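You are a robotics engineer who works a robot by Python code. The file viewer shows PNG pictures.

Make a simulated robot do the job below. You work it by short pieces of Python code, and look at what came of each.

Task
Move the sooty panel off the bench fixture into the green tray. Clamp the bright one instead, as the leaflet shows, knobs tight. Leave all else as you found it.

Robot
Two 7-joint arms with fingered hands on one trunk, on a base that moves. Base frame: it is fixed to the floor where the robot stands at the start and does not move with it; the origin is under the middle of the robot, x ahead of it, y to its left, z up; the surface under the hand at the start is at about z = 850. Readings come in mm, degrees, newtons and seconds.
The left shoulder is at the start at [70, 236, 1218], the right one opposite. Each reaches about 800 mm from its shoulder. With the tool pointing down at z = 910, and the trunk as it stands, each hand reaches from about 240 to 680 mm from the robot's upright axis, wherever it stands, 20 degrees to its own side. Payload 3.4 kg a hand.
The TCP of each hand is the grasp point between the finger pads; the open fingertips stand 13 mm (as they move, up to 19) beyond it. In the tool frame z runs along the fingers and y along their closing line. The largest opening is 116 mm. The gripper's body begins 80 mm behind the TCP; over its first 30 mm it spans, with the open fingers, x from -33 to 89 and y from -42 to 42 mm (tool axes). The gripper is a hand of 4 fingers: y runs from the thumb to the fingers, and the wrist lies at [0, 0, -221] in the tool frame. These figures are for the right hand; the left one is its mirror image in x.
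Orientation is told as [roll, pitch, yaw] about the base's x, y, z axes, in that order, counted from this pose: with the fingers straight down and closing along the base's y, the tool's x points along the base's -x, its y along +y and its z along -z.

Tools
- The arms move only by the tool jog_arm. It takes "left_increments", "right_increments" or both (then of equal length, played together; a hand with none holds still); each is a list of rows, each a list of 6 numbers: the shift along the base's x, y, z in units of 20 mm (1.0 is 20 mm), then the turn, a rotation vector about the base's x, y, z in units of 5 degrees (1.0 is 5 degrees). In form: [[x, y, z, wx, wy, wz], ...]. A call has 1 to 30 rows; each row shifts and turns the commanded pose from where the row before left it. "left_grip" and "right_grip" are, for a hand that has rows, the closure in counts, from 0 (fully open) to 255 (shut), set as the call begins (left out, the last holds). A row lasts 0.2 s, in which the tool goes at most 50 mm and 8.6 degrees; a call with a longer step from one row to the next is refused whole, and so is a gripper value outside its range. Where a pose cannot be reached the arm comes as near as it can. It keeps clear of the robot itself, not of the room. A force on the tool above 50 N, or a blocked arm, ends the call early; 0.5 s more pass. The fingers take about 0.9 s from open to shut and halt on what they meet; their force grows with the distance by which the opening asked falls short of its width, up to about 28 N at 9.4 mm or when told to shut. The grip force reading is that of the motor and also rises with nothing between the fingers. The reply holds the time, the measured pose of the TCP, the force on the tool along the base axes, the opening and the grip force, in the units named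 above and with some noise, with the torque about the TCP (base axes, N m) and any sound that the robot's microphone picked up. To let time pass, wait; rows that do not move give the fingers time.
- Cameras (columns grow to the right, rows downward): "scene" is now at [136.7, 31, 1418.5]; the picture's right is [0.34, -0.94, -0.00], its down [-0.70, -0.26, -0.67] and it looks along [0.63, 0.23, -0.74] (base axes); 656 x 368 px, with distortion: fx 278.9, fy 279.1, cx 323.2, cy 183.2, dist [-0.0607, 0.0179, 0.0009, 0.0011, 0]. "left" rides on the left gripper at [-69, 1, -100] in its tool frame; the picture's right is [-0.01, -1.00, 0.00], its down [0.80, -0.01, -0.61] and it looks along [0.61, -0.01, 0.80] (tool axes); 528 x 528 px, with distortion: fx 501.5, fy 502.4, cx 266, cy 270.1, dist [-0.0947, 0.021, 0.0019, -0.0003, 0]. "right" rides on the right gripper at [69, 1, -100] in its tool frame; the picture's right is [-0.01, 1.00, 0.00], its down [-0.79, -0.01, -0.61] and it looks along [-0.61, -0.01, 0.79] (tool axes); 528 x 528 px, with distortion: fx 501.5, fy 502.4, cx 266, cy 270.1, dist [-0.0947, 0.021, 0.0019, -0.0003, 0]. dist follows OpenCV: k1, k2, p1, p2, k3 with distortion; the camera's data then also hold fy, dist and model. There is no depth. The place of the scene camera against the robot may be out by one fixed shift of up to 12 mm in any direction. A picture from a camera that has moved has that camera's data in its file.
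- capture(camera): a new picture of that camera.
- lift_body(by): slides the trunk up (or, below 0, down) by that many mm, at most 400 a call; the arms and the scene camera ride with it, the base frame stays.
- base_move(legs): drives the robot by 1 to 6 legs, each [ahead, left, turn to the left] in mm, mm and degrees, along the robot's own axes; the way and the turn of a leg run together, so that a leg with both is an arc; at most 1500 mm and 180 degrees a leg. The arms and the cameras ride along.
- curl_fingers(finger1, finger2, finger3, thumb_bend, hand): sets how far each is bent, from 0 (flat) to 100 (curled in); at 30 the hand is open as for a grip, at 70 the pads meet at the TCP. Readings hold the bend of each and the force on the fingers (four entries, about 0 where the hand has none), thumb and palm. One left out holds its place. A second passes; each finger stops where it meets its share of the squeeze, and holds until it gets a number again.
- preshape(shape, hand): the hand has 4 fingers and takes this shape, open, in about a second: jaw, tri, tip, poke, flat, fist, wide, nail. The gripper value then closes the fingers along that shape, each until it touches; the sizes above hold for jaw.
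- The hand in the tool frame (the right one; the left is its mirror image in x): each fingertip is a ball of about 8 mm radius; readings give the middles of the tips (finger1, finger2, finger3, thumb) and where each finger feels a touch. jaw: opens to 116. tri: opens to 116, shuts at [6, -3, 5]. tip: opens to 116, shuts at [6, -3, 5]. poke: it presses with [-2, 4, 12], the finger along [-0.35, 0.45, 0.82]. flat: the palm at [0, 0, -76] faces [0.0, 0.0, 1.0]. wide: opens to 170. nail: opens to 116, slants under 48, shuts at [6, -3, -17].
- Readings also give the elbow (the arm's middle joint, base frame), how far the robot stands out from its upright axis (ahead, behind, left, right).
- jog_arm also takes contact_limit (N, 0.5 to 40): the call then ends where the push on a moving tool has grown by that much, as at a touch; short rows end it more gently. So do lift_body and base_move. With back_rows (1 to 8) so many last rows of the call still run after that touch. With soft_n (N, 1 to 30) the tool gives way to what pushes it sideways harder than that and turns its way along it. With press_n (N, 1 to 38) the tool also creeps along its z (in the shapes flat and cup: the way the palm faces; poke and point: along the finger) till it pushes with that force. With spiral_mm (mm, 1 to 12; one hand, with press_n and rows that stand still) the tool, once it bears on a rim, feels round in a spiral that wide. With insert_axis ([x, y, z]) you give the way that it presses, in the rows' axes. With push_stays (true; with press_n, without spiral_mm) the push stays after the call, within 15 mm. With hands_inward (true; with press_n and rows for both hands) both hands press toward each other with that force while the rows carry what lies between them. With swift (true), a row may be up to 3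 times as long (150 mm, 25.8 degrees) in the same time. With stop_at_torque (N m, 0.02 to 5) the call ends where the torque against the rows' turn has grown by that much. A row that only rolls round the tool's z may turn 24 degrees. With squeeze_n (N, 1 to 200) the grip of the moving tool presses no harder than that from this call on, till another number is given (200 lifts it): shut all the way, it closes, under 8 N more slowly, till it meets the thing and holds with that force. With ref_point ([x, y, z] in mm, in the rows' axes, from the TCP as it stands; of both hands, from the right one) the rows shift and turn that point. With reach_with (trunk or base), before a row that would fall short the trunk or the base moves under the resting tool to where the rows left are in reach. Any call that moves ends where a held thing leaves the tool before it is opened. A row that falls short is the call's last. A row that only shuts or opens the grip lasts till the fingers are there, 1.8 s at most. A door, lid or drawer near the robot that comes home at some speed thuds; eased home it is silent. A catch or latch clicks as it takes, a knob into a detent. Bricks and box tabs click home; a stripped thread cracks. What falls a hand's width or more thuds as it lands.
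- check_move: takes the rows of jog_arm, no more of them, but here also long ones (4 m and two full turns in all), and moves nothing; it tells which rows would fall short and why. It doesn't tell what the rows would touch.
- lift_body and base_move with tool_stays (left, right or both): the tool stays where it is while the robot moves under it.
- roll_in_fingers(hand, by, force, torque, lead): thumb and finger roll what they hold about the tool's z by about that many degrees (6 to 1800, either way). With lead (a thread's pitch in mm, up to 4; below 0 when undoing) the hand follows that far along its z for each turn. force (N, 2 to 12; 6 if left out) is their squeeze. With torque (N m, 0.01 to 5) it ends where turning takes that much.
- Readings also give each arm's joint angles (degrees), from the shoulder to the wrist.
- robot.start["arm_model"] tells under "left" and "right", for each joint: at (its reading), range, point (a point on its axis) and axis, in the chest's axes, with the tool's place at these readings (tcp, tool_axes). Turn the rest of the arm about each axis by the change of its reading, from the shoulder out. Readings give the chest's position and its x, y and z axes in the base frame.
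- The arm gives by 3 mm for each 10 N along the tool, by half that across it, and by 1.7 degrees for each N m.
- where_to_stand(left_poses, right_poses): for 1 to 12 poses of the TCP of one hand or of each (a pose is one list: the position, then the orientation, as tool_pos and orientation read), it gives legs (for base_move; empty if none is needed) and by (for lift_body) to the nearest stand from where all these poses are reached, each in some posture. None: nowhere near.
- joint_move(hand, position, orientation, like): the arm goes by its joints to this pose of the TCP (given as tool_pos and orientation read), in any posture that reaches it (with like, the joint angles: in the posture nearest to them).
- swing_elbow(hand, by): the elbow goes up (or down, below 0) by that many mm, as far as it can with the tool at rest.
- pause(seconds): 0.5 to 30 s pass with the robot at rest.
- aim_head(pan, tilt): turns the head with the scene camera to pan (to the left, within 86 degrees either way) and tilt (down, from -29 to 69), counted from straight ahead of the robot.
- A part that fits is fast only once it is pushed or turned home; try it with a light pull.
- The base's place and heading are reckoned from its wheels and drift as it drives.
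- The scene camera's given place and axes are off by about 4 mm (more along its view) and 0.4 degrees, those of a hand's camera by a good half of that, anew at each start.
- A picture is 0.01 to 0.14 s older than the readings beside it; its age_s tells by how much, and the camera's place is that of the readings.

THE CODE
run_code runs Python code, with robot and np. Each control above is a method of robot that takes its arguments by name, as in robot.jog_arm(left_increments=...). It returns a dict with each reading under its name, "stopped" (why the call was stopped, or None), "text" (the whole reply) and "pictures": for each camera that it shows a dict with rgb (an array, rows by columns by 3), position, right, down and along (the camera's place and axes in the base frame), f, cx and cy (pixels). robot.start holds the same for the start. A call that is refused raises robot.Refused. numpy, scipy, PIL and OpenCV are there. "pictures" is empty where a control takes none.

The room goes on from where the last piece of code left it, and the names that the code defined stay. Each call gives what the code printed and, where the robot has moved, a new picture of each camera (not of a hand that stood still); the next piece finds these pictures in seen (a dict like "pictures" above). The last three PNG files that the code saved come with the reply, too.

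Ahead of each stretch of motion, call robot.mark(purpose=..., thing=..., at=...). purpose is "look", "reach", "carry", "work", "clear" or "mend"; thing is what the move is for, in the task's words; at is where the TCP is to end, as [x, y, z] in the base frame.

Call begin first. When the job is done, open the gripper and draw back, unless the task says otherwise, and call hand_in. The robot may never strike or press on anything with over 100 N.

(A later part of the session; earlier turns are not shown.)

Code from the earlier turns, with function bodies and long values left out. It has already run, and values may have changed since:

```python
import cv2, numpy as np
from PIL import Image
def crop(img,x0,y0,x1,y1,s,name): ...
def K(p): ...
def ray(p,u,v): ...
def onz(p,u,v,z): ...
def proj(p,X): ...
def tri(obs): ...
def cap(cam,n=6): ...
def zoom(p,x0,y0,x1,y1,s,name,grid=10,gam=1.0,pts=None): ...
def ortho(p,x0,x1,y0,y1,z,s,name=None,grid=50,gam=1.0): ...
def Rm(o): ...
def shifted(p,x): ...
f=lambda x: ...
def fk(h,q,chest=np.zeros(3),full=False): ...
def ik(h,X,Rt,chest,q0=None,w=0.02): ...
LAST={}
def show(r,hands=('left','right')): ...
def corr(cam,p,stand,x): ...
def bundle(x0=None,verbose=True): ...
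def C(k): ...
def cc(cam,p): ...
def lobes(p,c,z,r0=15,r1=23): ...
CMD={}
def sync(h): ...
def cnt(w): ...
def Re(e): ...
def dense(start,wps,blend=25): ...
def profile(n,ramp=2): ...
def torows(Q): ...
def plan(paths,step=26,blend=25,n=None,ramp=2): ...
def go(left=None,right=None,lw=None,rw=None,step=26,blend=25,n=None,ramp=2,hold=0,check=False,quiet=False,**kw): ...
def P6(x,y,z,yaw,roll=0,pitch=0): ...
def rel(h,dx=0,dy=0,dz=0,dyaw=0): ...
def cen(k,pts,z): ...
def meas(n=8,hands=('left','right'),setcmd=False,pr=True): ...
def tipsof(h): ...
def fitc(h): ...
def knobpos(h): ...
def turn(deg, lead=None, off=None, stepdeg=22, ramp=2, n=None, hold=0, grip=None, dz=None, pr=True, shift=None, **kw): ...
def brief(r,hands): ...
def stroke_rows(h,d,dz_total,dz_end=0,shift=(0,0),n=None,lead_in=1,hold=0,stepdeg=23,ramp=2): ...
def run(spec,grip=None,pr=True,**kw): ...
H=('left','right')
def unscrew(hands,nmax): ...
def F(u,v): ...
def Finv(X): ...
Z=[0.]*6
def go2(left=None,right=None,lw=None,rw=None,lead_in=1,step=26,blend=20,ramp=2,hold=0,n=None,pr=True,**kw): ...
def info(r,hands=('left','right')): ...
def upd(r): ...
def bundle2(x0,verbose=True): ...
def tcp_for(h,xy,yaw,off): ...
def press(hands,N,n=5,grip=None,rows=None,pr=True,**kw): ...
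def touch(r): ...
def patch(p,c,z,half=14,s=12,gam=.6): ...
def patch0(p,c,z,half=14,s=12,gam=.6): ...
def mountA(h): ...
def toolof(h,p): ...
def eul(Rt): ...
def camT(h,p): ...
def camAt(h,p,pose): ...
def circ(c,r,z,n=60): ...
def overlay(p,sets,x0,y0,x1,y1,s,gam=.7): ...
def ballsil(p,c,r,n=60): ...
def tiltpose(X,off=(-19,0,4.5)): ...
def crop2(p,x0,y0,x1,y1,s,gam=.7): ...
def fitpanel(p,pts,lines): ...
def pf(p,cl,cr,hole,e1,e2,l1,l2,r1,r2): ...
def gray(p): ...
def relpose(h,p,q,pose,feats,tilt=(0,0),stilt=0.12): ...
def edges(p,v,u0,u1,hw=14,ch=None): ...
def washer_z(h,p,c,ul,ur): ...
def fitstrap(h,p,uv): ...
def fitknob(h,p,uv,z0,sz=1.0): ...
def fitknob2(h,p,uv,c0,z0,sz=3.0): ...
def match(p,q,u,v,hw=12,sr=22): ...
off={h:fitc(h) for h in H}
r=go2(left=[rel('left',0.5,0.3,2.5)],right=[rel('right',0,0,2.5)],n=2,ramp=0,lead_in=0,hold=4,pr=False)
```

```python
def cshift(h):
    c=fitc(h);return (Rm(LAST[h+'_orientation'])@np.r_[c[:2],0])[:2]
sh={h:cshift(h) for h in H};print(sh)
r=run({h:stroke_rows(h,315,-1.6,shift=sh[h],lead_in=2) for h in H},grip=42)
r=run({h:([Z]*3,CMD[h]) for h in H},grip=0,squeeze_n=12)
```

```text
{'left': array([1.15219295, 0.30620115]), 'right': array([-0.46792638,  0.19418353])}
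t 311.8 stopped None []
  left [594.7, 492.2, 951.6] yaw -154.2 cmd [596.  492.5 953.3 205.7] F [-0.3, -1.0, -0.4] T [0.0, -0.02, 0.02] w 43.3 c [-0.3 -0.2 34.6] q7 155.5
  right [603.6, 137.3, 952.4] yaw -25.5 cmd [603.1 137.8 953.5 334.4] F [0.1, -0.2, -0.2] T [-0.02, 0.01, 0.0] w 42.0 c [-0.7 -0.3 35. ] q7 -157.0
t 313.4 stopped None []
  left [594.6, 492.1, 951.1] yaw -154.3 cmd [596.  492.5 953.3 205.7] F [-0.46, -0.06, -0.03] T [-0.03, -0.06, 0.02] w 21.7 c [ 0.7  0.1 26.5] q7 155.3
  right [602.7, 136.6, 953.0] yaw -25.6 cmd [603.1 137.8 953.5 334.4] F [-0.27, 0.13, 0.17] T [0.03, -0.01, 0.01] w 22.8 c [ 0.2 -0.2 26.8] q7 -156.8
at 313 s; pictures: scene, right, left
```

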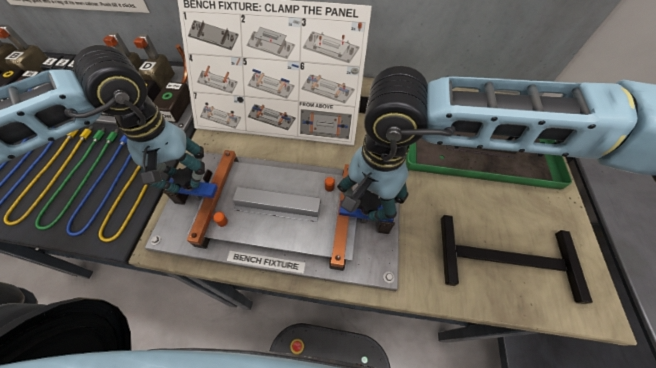

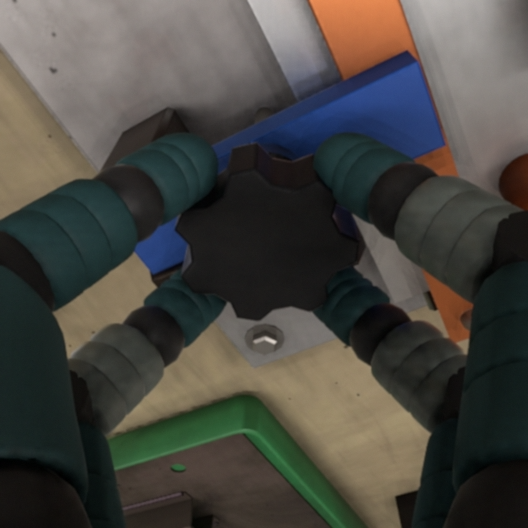

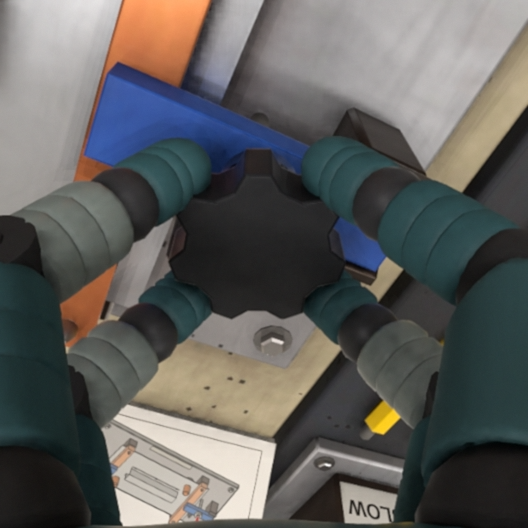

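```python
r=run({h:stroke_rows(h,-315,-1.1,lead_in=0,hold=2) for h in H},stop_at_torque=0.2)
print(r['text'][:400])
```

```text
t 317.5 stopped None []
  left [595.2, 489.5, 950.3] yaw -109.1 cmd [ 596.   492.5  952.2 -109.3] F [1.22, 1.65, -0.15] T [0.02, 0.02, 0.04] w 21.2 c [ 0.9 -0.4 25.8] q7 -159.5
  right [602.6, 137.2, 950.6] yaw 19.6 cmd [603.1 137.8 952.4  19.4] F [-1.21, -0.12, 0.37] T [-0.01, 0.0, 0.03] w 22.3 c [-0.3  0.  26.4] q7 157.1
t: 317.5
left_tool_pos: [595.2, 489.5, 950.3]
left_orientation: [-0.1, -0.1, -109.1]
left_contact_force: [1.4, 1.5, 0.5]
left_mean force: [1.22, 1.65, -0.15]
left_ft_torque: [0.02, 0.02, 0.04]
left_width: 21.2
left_grasp_force: 12.4
left_shape: jaw
left_bend: [63.0, 63.0, 63.0, 63.0]
left_finger forces: [11.5, 12.2, 12.3, 0.0, 12.1, 0.0]
left_fingertips: [[-18.3, 17.1, 3.8], [19.1, 17.5, 3.9], [19
at 317 s; pictures: scene, right, left
```

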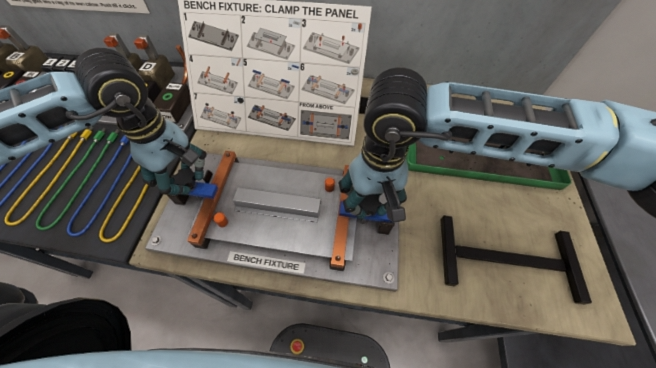

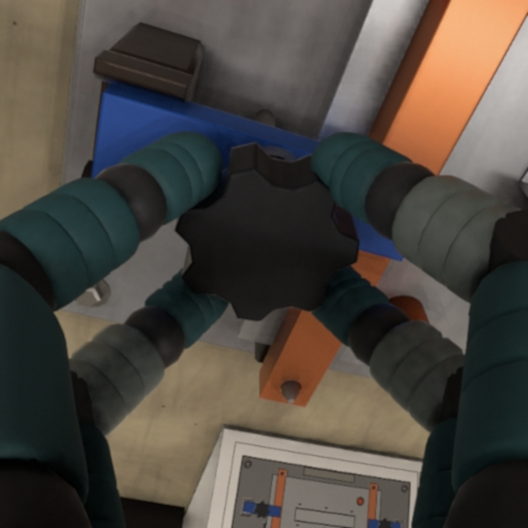

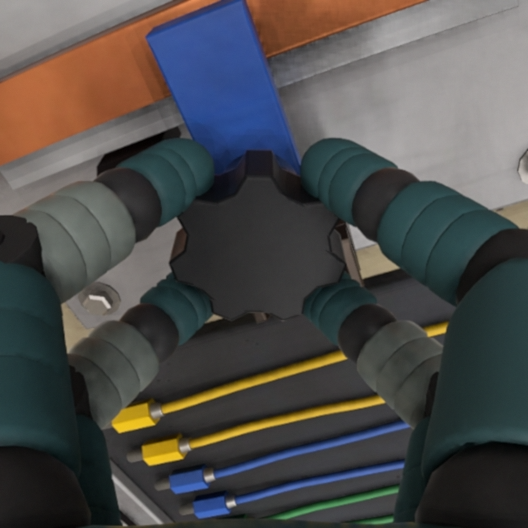

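```python
def cycle(hands,sh=None,tq=0.2,dzb=0,d=-315,stepdeg=23):
    r=run({h:stroke_rows(h,315,dzb,shift=(sh or {}).get(h,(0,0)),lead_in=2) for h in hands},grip=42)
    r=run({h:([Z]*3,CMD[h]) for h in hands},grip=0,squeeze_n=12)
    for h in hands:
        c=fitc(h)
        if np.hypot(*c[:2])>2.5 or r[h+'_width']<15: print('off-centre',h);return r
    r=run({h:stroke_rows(h,d,d/360*1.25,lead_in=0,hold=2,stepdeg=stepdeg) for h in hands},stop_at_torque=tq)
    return r
r=cycle(H,sh={'left':(0.4,0.3),'right':(-0.2,0)})
```

```text
t 322.5 stopped None []
  left [595.4, 491.9, 951.1] yaw -154.4 cmd [596.4 492.8 952.2 205.7] F [-0.3, -0.3, 0.1] T [-0.02, -0.03, -0.02] w 42.5 c [ 0.6  0.2 34.5] q7 155.6
  right [602.8, 137.7, 951.1] yaw -25.6 cmd [602.9 137.8 952.4 334.4] F [-0.3, -0.1, 0.1] T [0.02, 0.0, 0.02] w 43.3 c [-0.8  0.1 34.6] q7 -156.8
t 324.2 stopped None []
  left [595.3, 492.1, 950.6] yaw -154.5 cmd [596.4 492.8 952.2 205.7] F [-0.43, 0.2, 0.01] T [0.01, 0.01, 0.01] w 22.9 c [-0.2 -0.9 26.4] q7 155.5
  right [602.7, 137.1, 952.6] yaw -25.7 cmd [602.9 137.8 952.4 334.4] F [-0.3, 0.26, 0.2] T [0.01, -0.01, -0.02] w 26.0 c [ 0.3 -0.5 26.3] q7 -156.7
t 328.4 stopped None []
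  left [595.2, 491.5, 948.2] yaw -109.3 cmd [ 596.4  492.8  951.1 -109.3] F [0.48, 0.71, -0.05] T [0.04, 0.02, 0.03] w 23.4 c [-0.3 -0.5 26. ] q7 -159.6
  right [603.4, 138.3, 951.5] yaw 19.6 cmd [602.9 137.8 951.3  19.4] F [-0.99, 0.63, 0.96] T [0.0, -0.03, 0.04] w 24.6 c [-0.5  0.1 25.7] q7 157.4
at 328 s; pictures: scene
```

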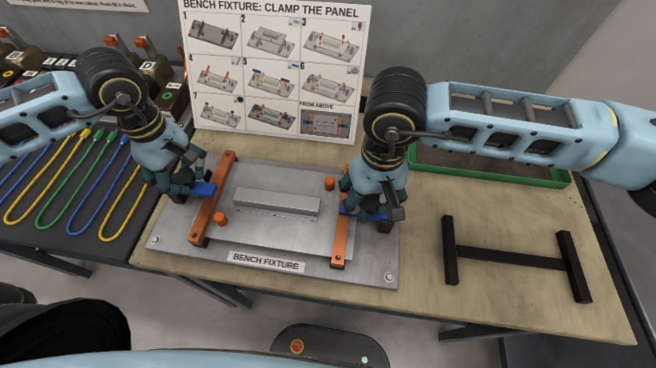

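```python
r=cycle(H,stepdeg=18)
pl=cap('left',1) if False else None
```

```text
t 333.2 stopped None []
  left [595.1, 491.2, 948.6] yaw -154.4 cmd [596.4 492.8 951.1 205.7] F [0.1, -0.2, -0.3] T [-0.02, -0.01, 0.0] w 43.3 c [-0.5 -0.  34.7] q7 155.5
  right [604.8, 138.7, 951.0] yaw -25.4 cmd [602.9 137.8 951.3 334.4] F [-0.6, -0.4, -0.3] T [-0.01, 0.02, 0.03] w 43.0 c [ 0.3  0.1 34.5] q7 -157.1
t 335.0 stopped None []
  left [595.8, 490.4, 948.2] yaw -154.2 cmd [596.4 492.8 951.1 205.7] F [-0.18, -0.29, 0.2] T [0.0, 0.03, 0.02] w 25.2 c [-0.2 -0.5 26.3] q7 155.5
  right [604.9, 138.7, 950.8] yaw -25.6 cmd [602.9 137.8 951.3 334.4] F [-0.14, 0.04, 0.18] T [0.0, 0.03, 0.0] w 25.3 c [ 1.  -0.6 26.4] q7 -156.9
t 340.0 stopped None []
  left [594.2, 490.8, 947.1] yaw -109.3 cmd [ 596.4  492.8  950.  -109.3] F [2.11, -0.51, 0.03] T [0.01, -0.07, 0.01] w 25.1 c [ 0.1 -0.4 26. ] q7 -159.8
  right [603.3, 137.1, 949.5] yaw 19.6 cmd [602.9 137.8 950.2  19.4] F [-0.37, 1.38, 1.07] T [0.02, -0.02, 0.02] w 25.7 c [ 0.5 -0.6 25.8] q7 157.1
at 340 s; pictures: scene
```

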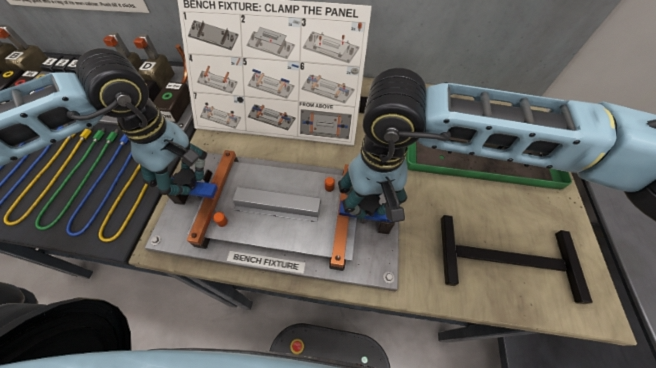

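```python
r=run({h:stroke_rows(h,315,{'left':0.6,'right':0}[h],shift={'left':(0.4,0),'right':(0,0.3)}[h],lead_in=2) for h in H},grip=42)
r=run({h:([Z]*3,CMD[h]) for h in H},grip=0,squeeze_n=12)
P0={h:robot.capture(camera=h) for h in H}
y0={h:CMD[h][5] for h in H}
spec={h:stroke_rows(h,-315,-1.1,lead_in=0,hold=0,n=30,ramp=1) for h in H}
print(np.array(spec['left'][0])[:,5].min()*5)
r=run(spec,stop_at_torque=0.2)
print({h:CMD[h][5]-y0[h] for h in H})
print(r['text'][:300])
```

```text
t 344.8 stopped None []
  left [595.4, 491.4, 948.3] yaw -154.1 cmd [596.8 492.8 950.6 205.7] F [0.3, -0.2, 0.6] T [0.01, -0.01, 0.02] w 42.3 c [-0.4  0.4 34.6] q7 155.5
  right [603.4, 136.8, 949.5] yaw -25.3 cmd [602.9 138.1 950.2 334.4] F [-0.2, 0.4, 0.1] T [-0.01, 0.01, -0.01] w 42.7 c [-0.6  0.5 34.6] q7 -157.1
t 346.6 stopped None []
  left [596.6, 490.2, 948.5] yaw -154.3 cmd [596.8 492.8 950.6 205.7] F [-0.41, -0.03, 0.14] T [0.0, 0.03, 0.02] w 23.3 c [-0.5 -0.7 26.7] q7 155.3
  right [601.9, 137.4, 947.8] yaw -25.6 cmd [602.9 138.1 950.2 334.4] F [-0.59, -0.81, 0.11] T [0.03, 0.01, 0.02] w 23.6 c [-0.2  0.6 26.2] q7 -157.0
-10.862068965517306
t 352.3 stopped stopped in row 26 (left hand): the torque grew by the amount asked; the commanded pose is now the measured one ['stopped in row 26 (left hand): the torque grew by the amount asked; the commanded pose is now the measured one']
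  left [595.8, 491.3, 947.1] yaw -52.8 cmd [595.8 491.3 947.1 -52.8] F [1.3, 0.9, 0.4] T [0.04, -0.07, -0.24] w 23.8 c [-0.  -0.9 26. ] q7 -103.5
  right [603.3, 136.9, 947.4] yaw 75.9 cmd [603.3 136.9 947.4  75.9] F [0.2, 1.3, 0.5] T [0.02, -0.04, -0.23] w 23.2 c [-0.3  0.  26.3] q7 101.1
{'left': np.float64(-258.5), 'right': np.float64(-258.5)}
t: 352.3
left_tool_pos: [595.8, 491.3, 947.1]
left_orientation: [-0.4, -0.2, -52.8]
left_contact_force: [1.3, 0.9, 0.4]
left_ft_torque: [0.04, -0.07, -0.24]
left_width: 23.8
left_grasp_force: 12.1
left_shape: jaw
left_bend: [64.0, 64.0, 63.0, 61.0]
left_finger forces: [16.3, 10.2, 16.3, 0.0, 10.1, 0
at 352 s; pictures: scene, right, left
```

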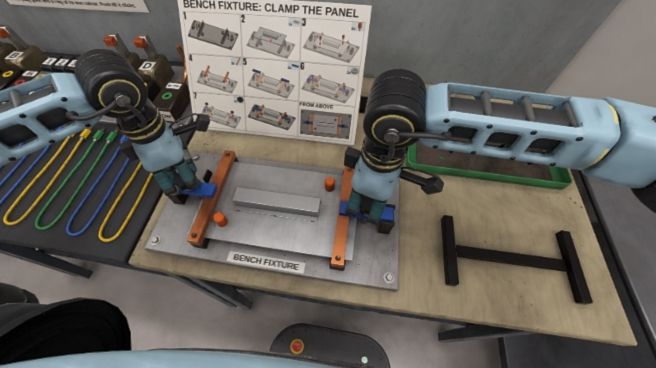

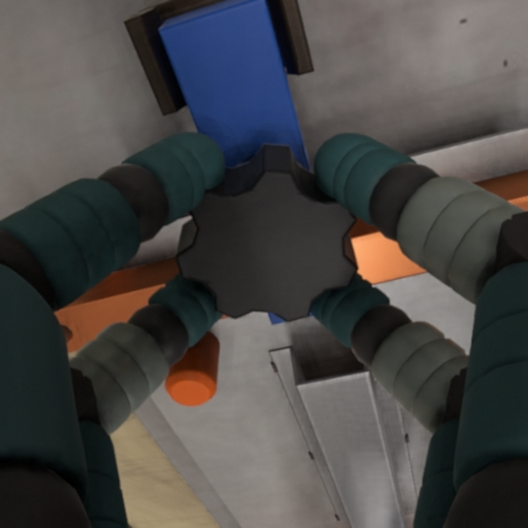

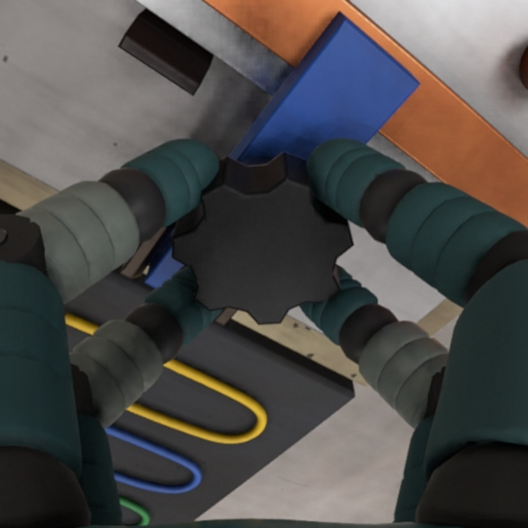

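```python
P1={h:cap(h,6) for h in H}
for h in H:
    a=P0[h]['pictures'][h]
    zoom(a,150,120,380,340,3,'/tmp/a.png',gam=0.6);A=np.array(Image.open('/tmp/a.png'))
    zoom(P1[h],150,120,380,340,3,'/tmp/b.png',gam=0.6);B=np.array(Image.open('/tmp/b.png'))
    Image.fromarray(np.hstack([A,B])).save(f'k_{h}.png')
```

```text
at 352 s; pictures: a.png, b.png, k_right.png
```

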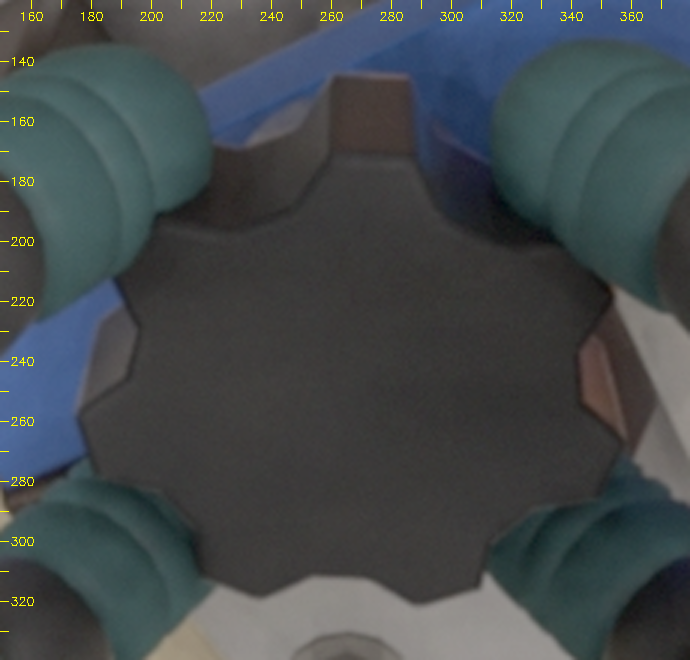

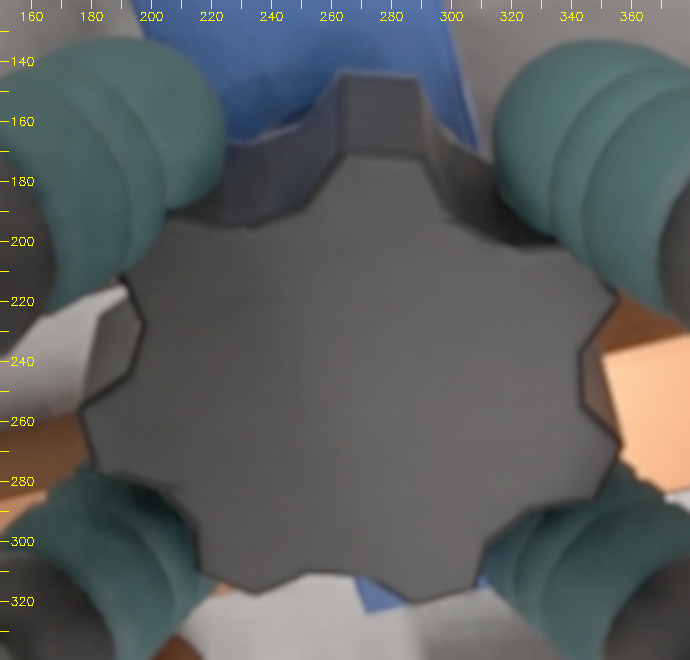

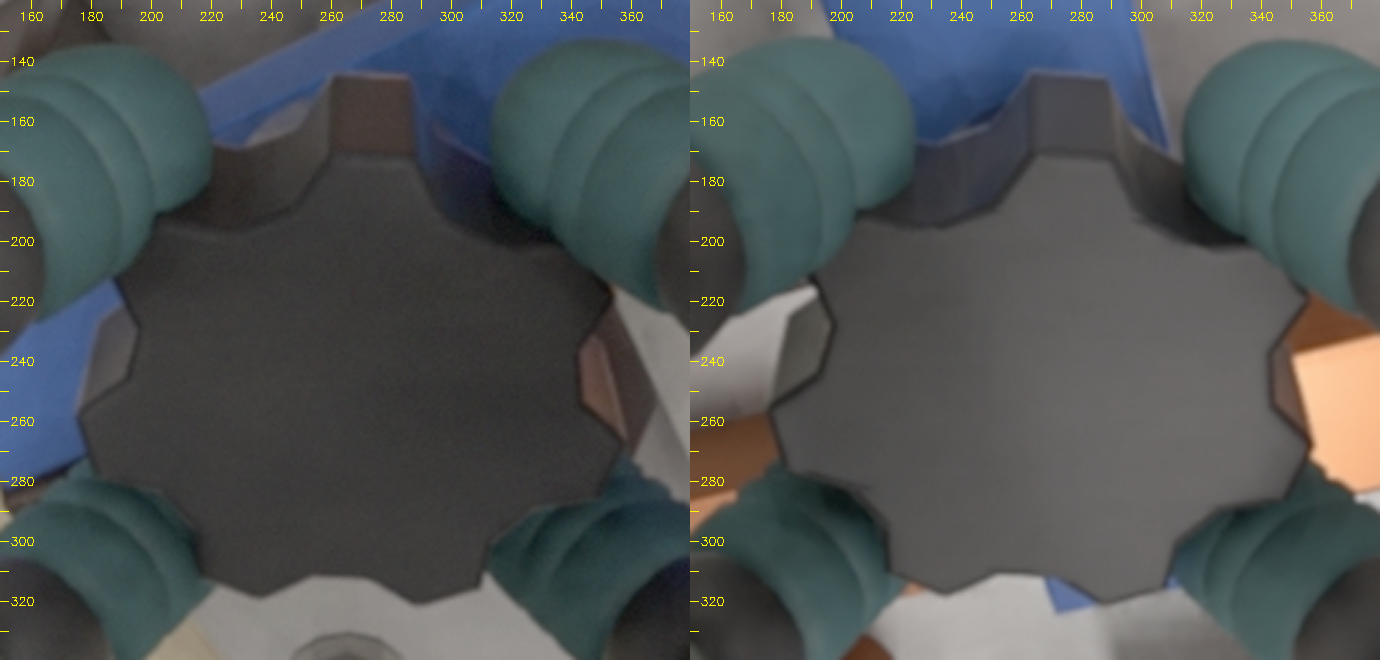

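```python
S=cap('scene',10)
zoom(S,175,0,375,150,6,'leaf.png',grid=0)
import os
print([f for f in os.listdir('.') if f.endswith('.png')][:200])
print(open('k_left.png','rb').read()[:4])
Image.open('k_left.png').save('k_left2.png')
```

```text
['R2.png', 'leaf.png', 'a.png', 'c.png', 'k_right.png', 'L2.png', 'k_left.png', 'b.png']
b'\x89PNG'
at 352 s; pictures: leaf.png, k_left2.png
```

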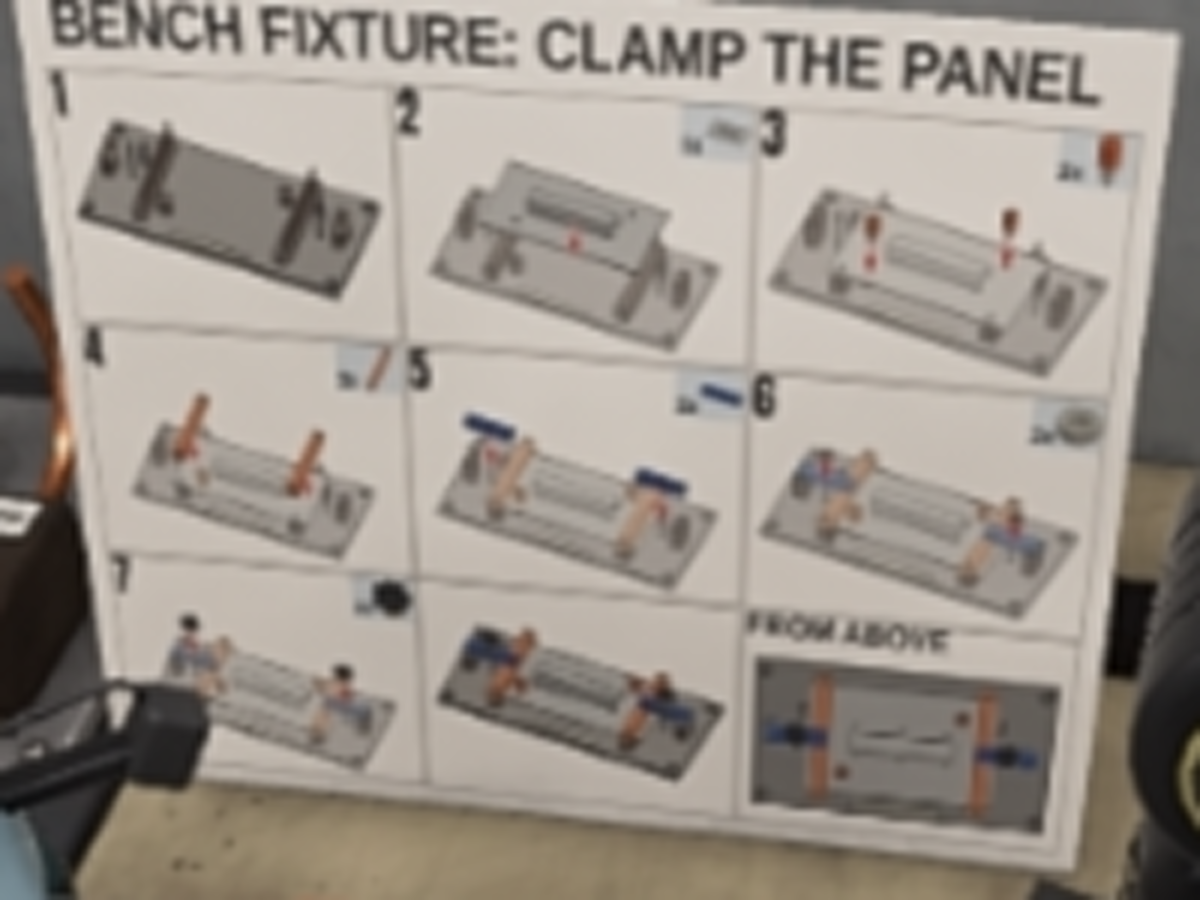

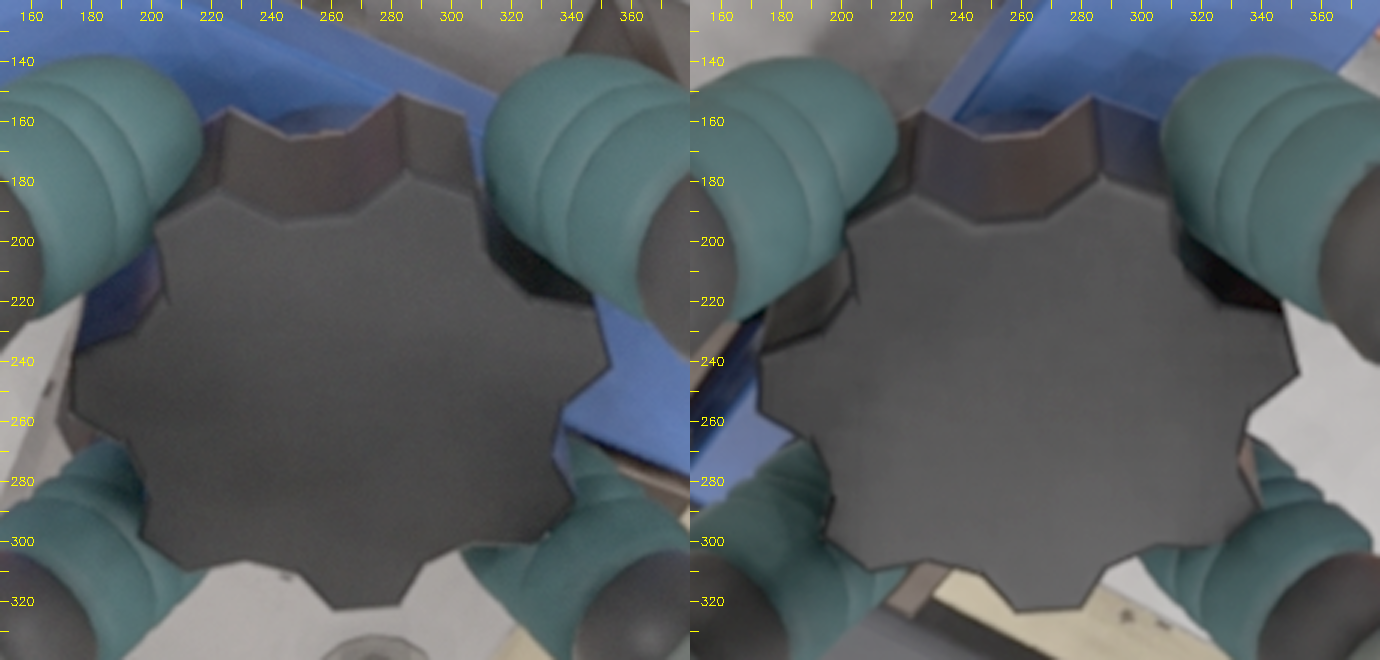

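```python
robot.mark(purpose='work',thing='knobs, tighten',at=[595.8,491.3,947])
def snug(hands,d,n=4):
    r=run({h:stroke_rows(h,-d,0,lead_in=0,hold=2,n=n,ramp=0) for h in hands},stop_at_torque=0.9)
    for h in hands: print('   ',h,r[h+'_finger forces'],r[h+'_fingertips'])
    return r
r=snug(H,8)
```

```text
t 354.1 stopped None []
  left [595.8, 491.4, 947.2] yaw -59.6 cmd [595.8 491.3 947.1 -60.8] F [1.79, 1.55, 0.0] T [0.01, -0.07, 0.39] w 23.7 c [-0.1 -0.6 25.9] q7 -110.3
  right [603.3, 136.6, 947.5] yaw 68.8 cmd [603.3 136.9 947.4  67.9] F [2.01, 0.17, 0.01] T [-0.02, -0.1, 0.38] w 22.9 c [ 0.4  0.6 26.2] q7 108.3
    left [12.0, 15.6, 11.0, 0.0, 13.2, 0.1] [[-19.0, 17.9, 4.4], [18.8, 16.2, 3.9], [19.2, -18.7, 4.4], [-18.4, -18.0, 3.3]]
    right [16.6, 10.1, 19.3, 0.0, 12.3, 0.0] [[19.4, 18.7, 3.5], [-19.2, 17.8, 4.0], [-19.4, -16.7, 3.8], [18.5, -18.1, 3.8]]
at 354 s; pictures: scene, right, left
```

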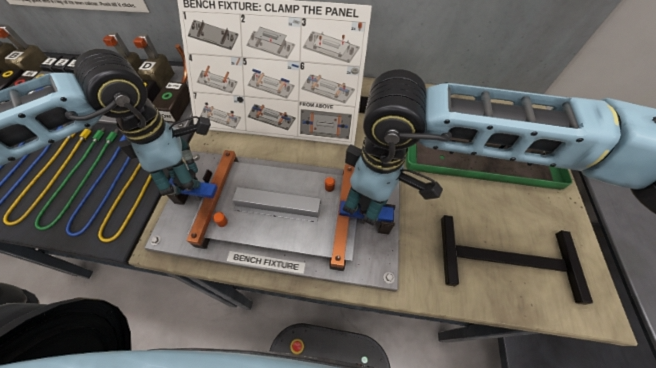

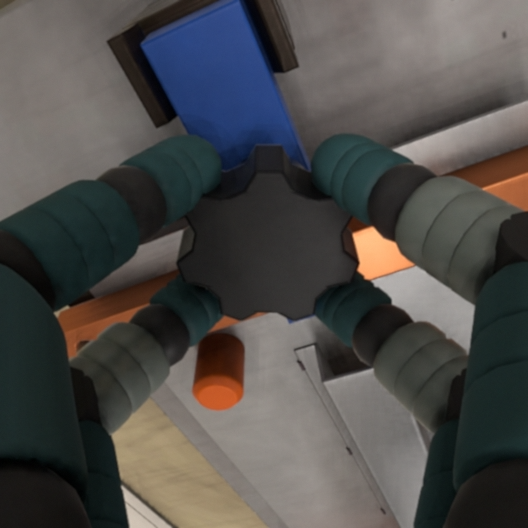

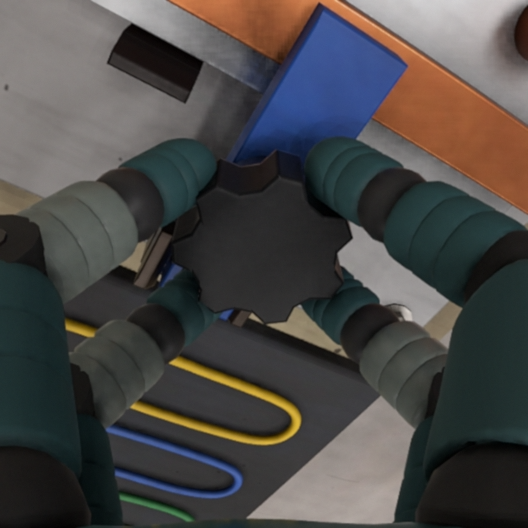

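```python
P2={h:cap(h,6) for h in H}
for h in H:
    zoom(P1[h],150,120,380,340,3,'/tmp/a.png',gam=0.6);A=np.array(Image.open('/tmp/a.png'))
    zoom(P2[h],150,120,380,340,3,'/tmp/b.png',gam=0.6);B=np.array(Image.open('/tmp/b.png'))
    os.remove('/tmp/a.png');os.remove('/tmp/b.png')
    Image.fromarray(np.hstack([A,B])).save(f'k_{h}.png')
```

```text
at 354 s; pictures: k_left.png, k_right.png
```

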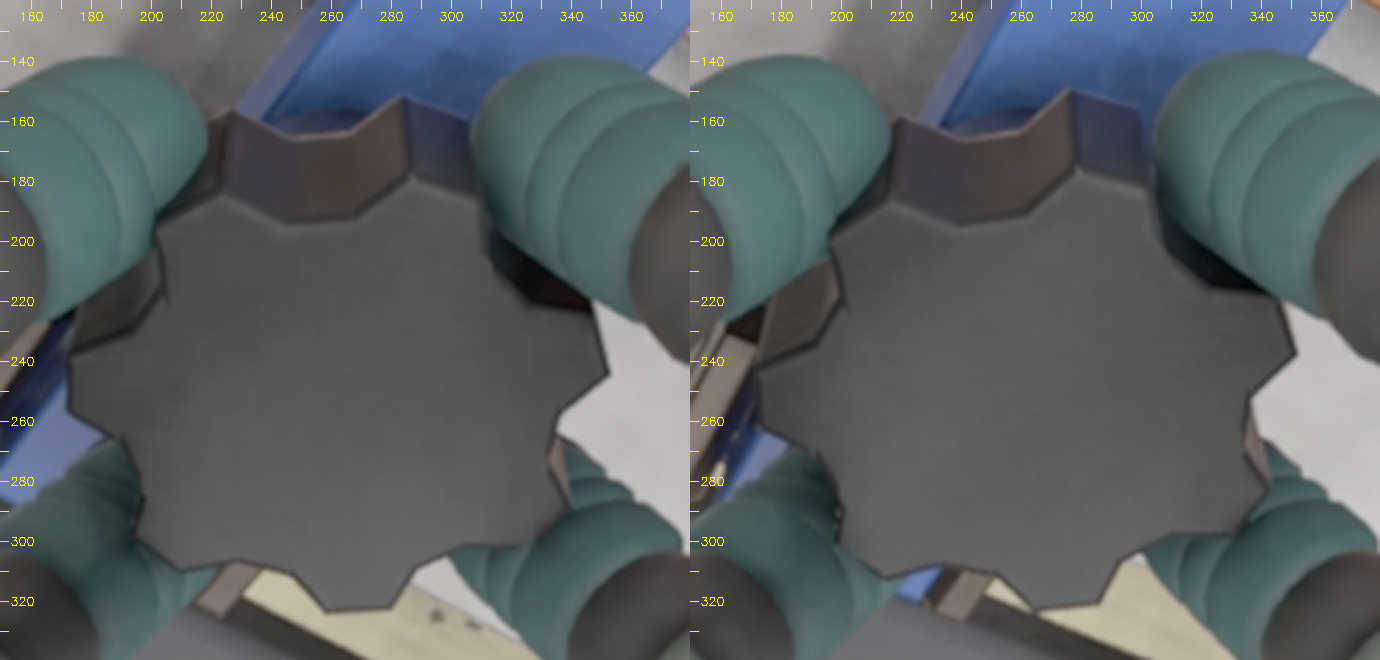

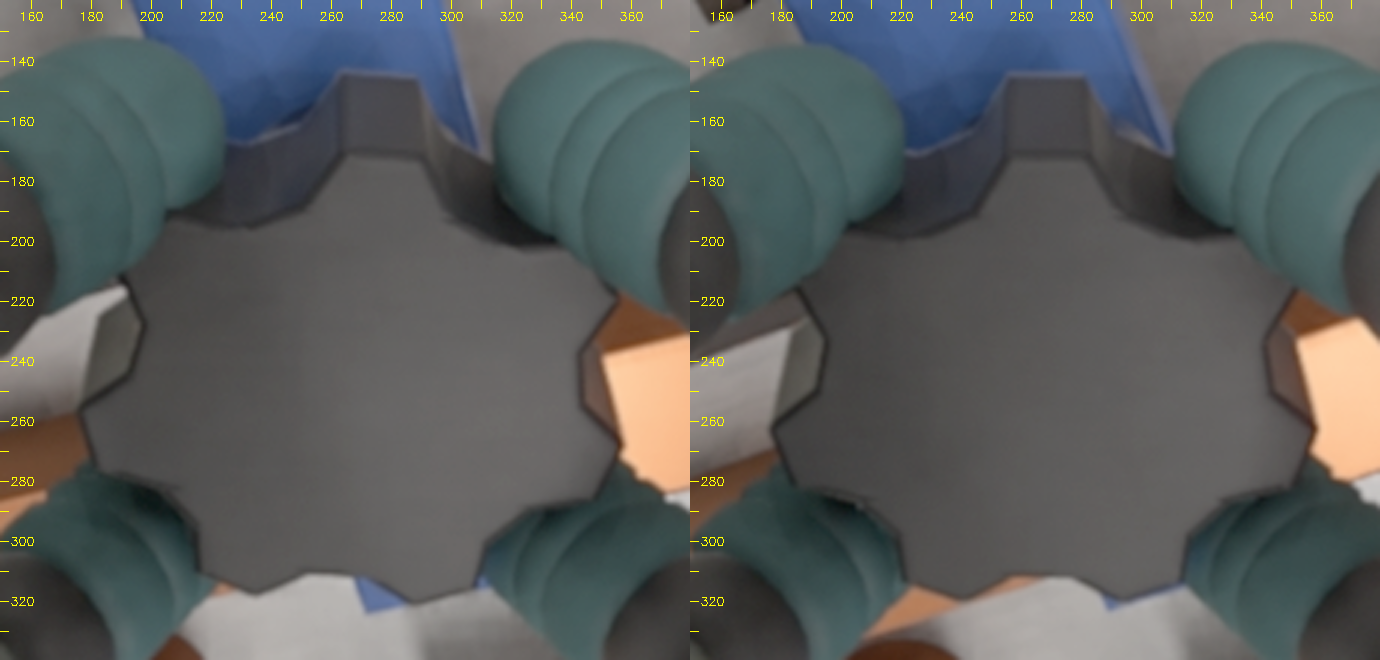

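```python
r=snug(H,8)
P3={h:cap(h,6) for h in H}
for h in H:
    zoom(P2[h],150,120,380,340,3,'/tmp/a.png',gam=0.6);A=np.array(Image.open('/tmp/a.png'))
    zoom(P3[h],150,120,380,340,3,'/tmp/b.png',gam=0.6);B=np.array(Image.open('/tmp/b.png'))
    os.remove('/tmp/a.png');os.remove('/tmp/b.png')
    Image.fromarray(np.hstack([A,B])).save(f'k_{h}.png')
```

```text
t 355.9 stopped None []
  left [595.9, 491.4, 947.2] yaw -67.3 cmd [595.8 491.3 947.1 -68.8] F [2.75, 1.08, 0.03] T [-0.04, 0.03, 0.51] w 22.4 c [-0.1 -0.6 25.9] q7 -118.3
  right [603.5, 136.5, 947.5] yaw 61.2 cmd [603.3 136.9 947.4  59.9] F [-1.06, -0.22, 0.15] T [-0.06, -0.04, 0.49] w 22.9 c [ 0.4  0.6 26.1] q7 115.9
    left [11.7, 17.2, 10.8, 0.0, 16.0, 0.0] [[-19.0, 17.9, 4.4], [18.8, 16.2, 3.9], [19.2, -18.7, 4.4], [-18.4, -18.0, 3.3]]
    right [20.1, 10.0, 20.6, 0.0, 11.2, 0.1] [[19.4, 18.7, 3.5], [-18.5, 18.5, 3.4], [-19.4, -16.7, 3.8], [18.5, -18.1, 3.8]]
at 356 s; pictures: scene, right, left, k_left.png, k_right.png
```

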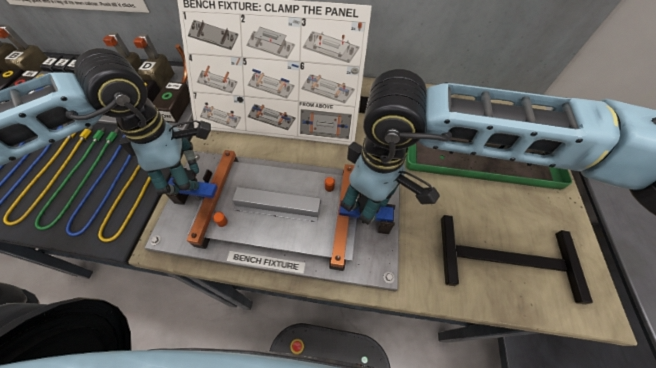

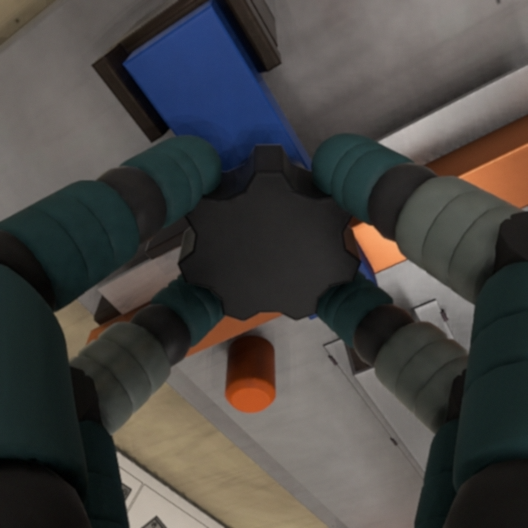

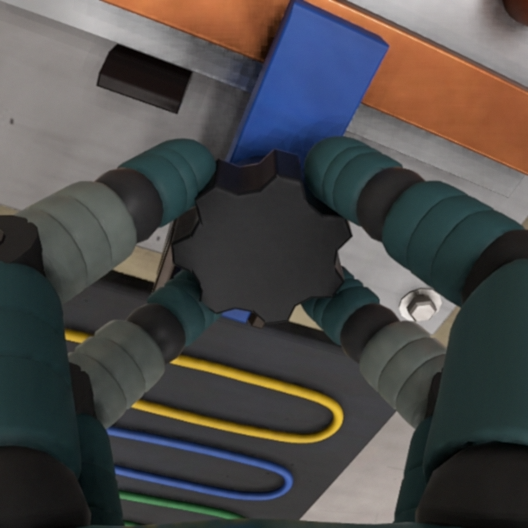

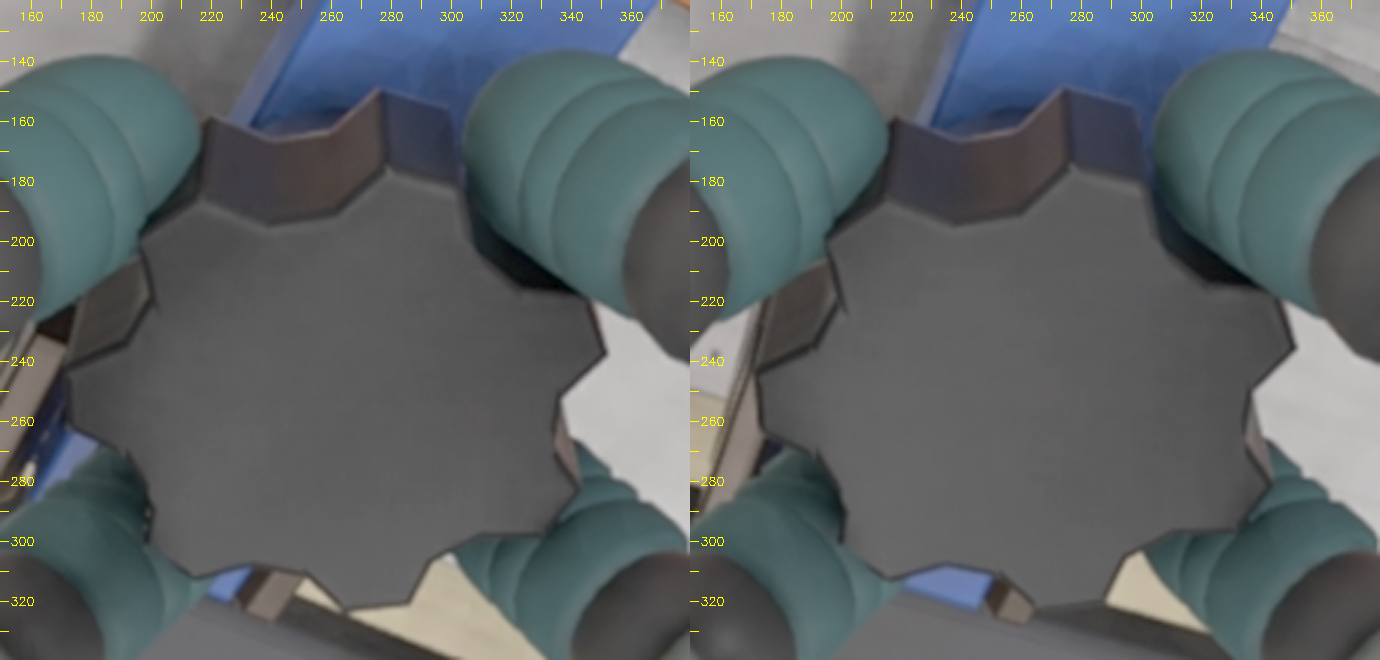

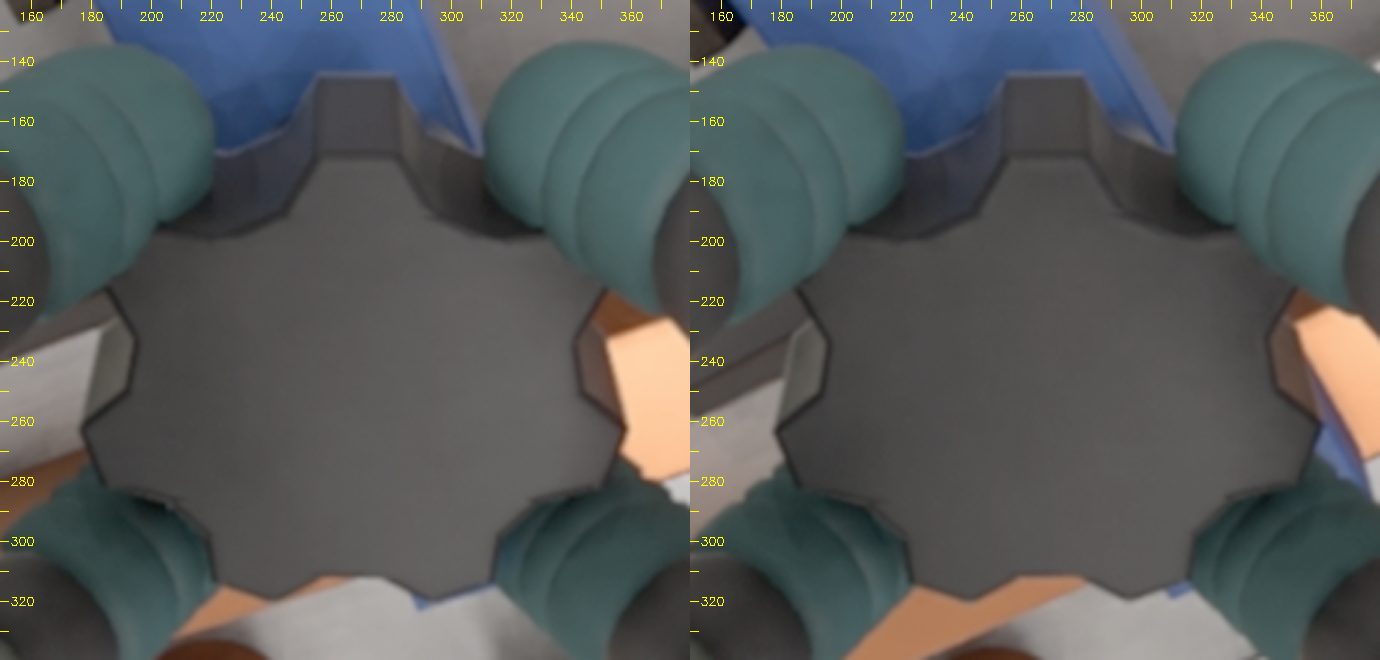

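```python
r=run({h:stroke_rows(h,-12,0,lead_in=1,hold=2,n=5,ramp=0) for h in H},grip=0,squeeze_n=17,stop_at_torque=0.45)
print(r['text'][-400:])
for h in H: print('   ',h,r[h+'_finger forces'],r[h+'_fingertips'])
```

```text
t 358.1 stopped None []
  left [596.2, 491.7, 947.0] yaw -79.6 cmd [595.8 491.3 947.1 -80.8] F [3.31, -0.23, -0.01] T [-0.07, -0.01, 0.62] w 22.4 c [-0.8 -1.4 25.9] q7 -130.6
  right [603.4, 136.4, 947.4] yaw 49.3 cmd [603.3 136.9 947.4  47.9] F [-1.21, -2.34, -0.3] T [-0.02, -0.07, 0.66] w 23.0 c [ 0.7  0.9 25.9] q7 127.7
nts allow a turn about the tool's z of: [40.0, -300.0]
right joints allow a turn about the tool's z of: [40.0, -300.0]
trunk travel left (down, up): [-722.0, 218.0]
robot x, y, heading: [226.2, 155.8, -0.1]
stands out: [438.0, 263.0, 574.0, 375.0]
chest position: [229.8, 155.6, 1215.8]
chest axes: [[1.0, 0.0025, -0.0029], [-0.0025, 1.0, -0.0006], [0.0029, 0.0006, 1.0]]
head pan, tilt: [10.0, 58.0]
    left [17.2, 23.4, 16.1, 0.0, 28.1, 0.0] [[-19.0, 17.9, 4.4], [18.6, 14.7, 4.1], [19.0, -18.9, 3.8], [-20.1, -17.7, 3.8]]
    right [27.0, 13.7, 28.0, 0.0, 17.5, 0.0] [[19.4, 18.7, 3.5], [-18.5, 18.5, 3.4], [-19.1, -15.7, 3.6], [18.5, -18.1, 3.8]]
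at 358 s; pictures: scene, right, left
```

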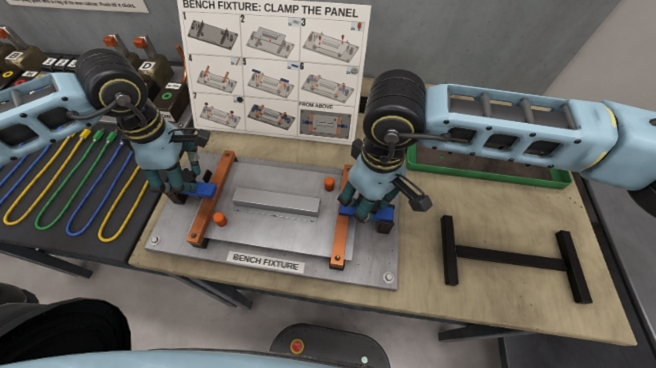

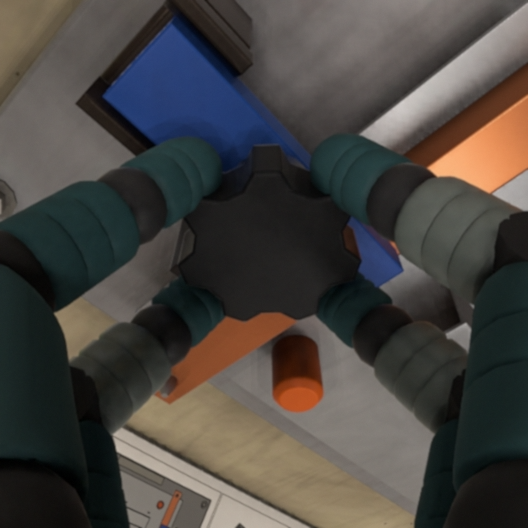

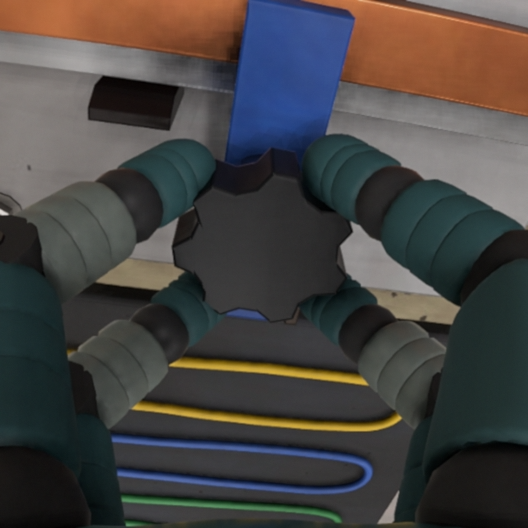

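```python
r=run({'left':stroke_rows('left',-6,0,lead_in=0,hold=1,n=3,ramp=0),'right':stroke_rows('right',-4.5,0,lead_in=0,hold=1,n=3,ramp=0)},stop_at_torque=0.25)
for h in H: print('   ',h,r[h+'_finger forces'],r[h+'_fingertips'])
print(r['text'][-200:])
```

```text
t 359.5 stopped None []
  left [596.2, 491.7, 947.0] yaw -85.1 cmd [595.8 491.3 947.1 -86.8] F [4.5, 1.6, 0.2] T [-0.04, -0.03, 0.77] w 22.6 c [-0.8 -1.4 25.9] q7 -135.8
  right [604.1, 136.9, 947.9] yaw 45.1 cmd [603.3 136.9 947.4  43.4] F [-1.8, -0.2, 0.8] T [-0.05, -0.07, 0.73] w 22.9 c [ 0.7  0.9 25.9] q7 131.9
    left [17.1, 26.0, 15.5, 0.0, 29.4, 0.1] [[-19.0, 17.9, 4.4], [18.6, 14.7, 4.1], [19.0, -18.9, 3.8], [-20.1, -17.7, 3.8]]
    right [29.1, 14.5, 29.7, 0.0, 16.7, 0.0] [[19.4, 18.7, 3.5], [-18.5, 18.5, 3.4], [-19.1, -15.7, 3.6], [18.5, -18.1, 3.8]]
8, -0.1]
stands out: [436.0, 263.0, 576.0, 375.0]
chest position: [230.1, 157.3, 1214.3]
chest axes: [[1.0, 0.0026, -0.003], [-0.0026, 1.0, -0.0014], [0.003, 0.0014, 1.0]]
head pan, tilt: [10.0, 58.0]
at 359 s; pictures: scene, right, left
```

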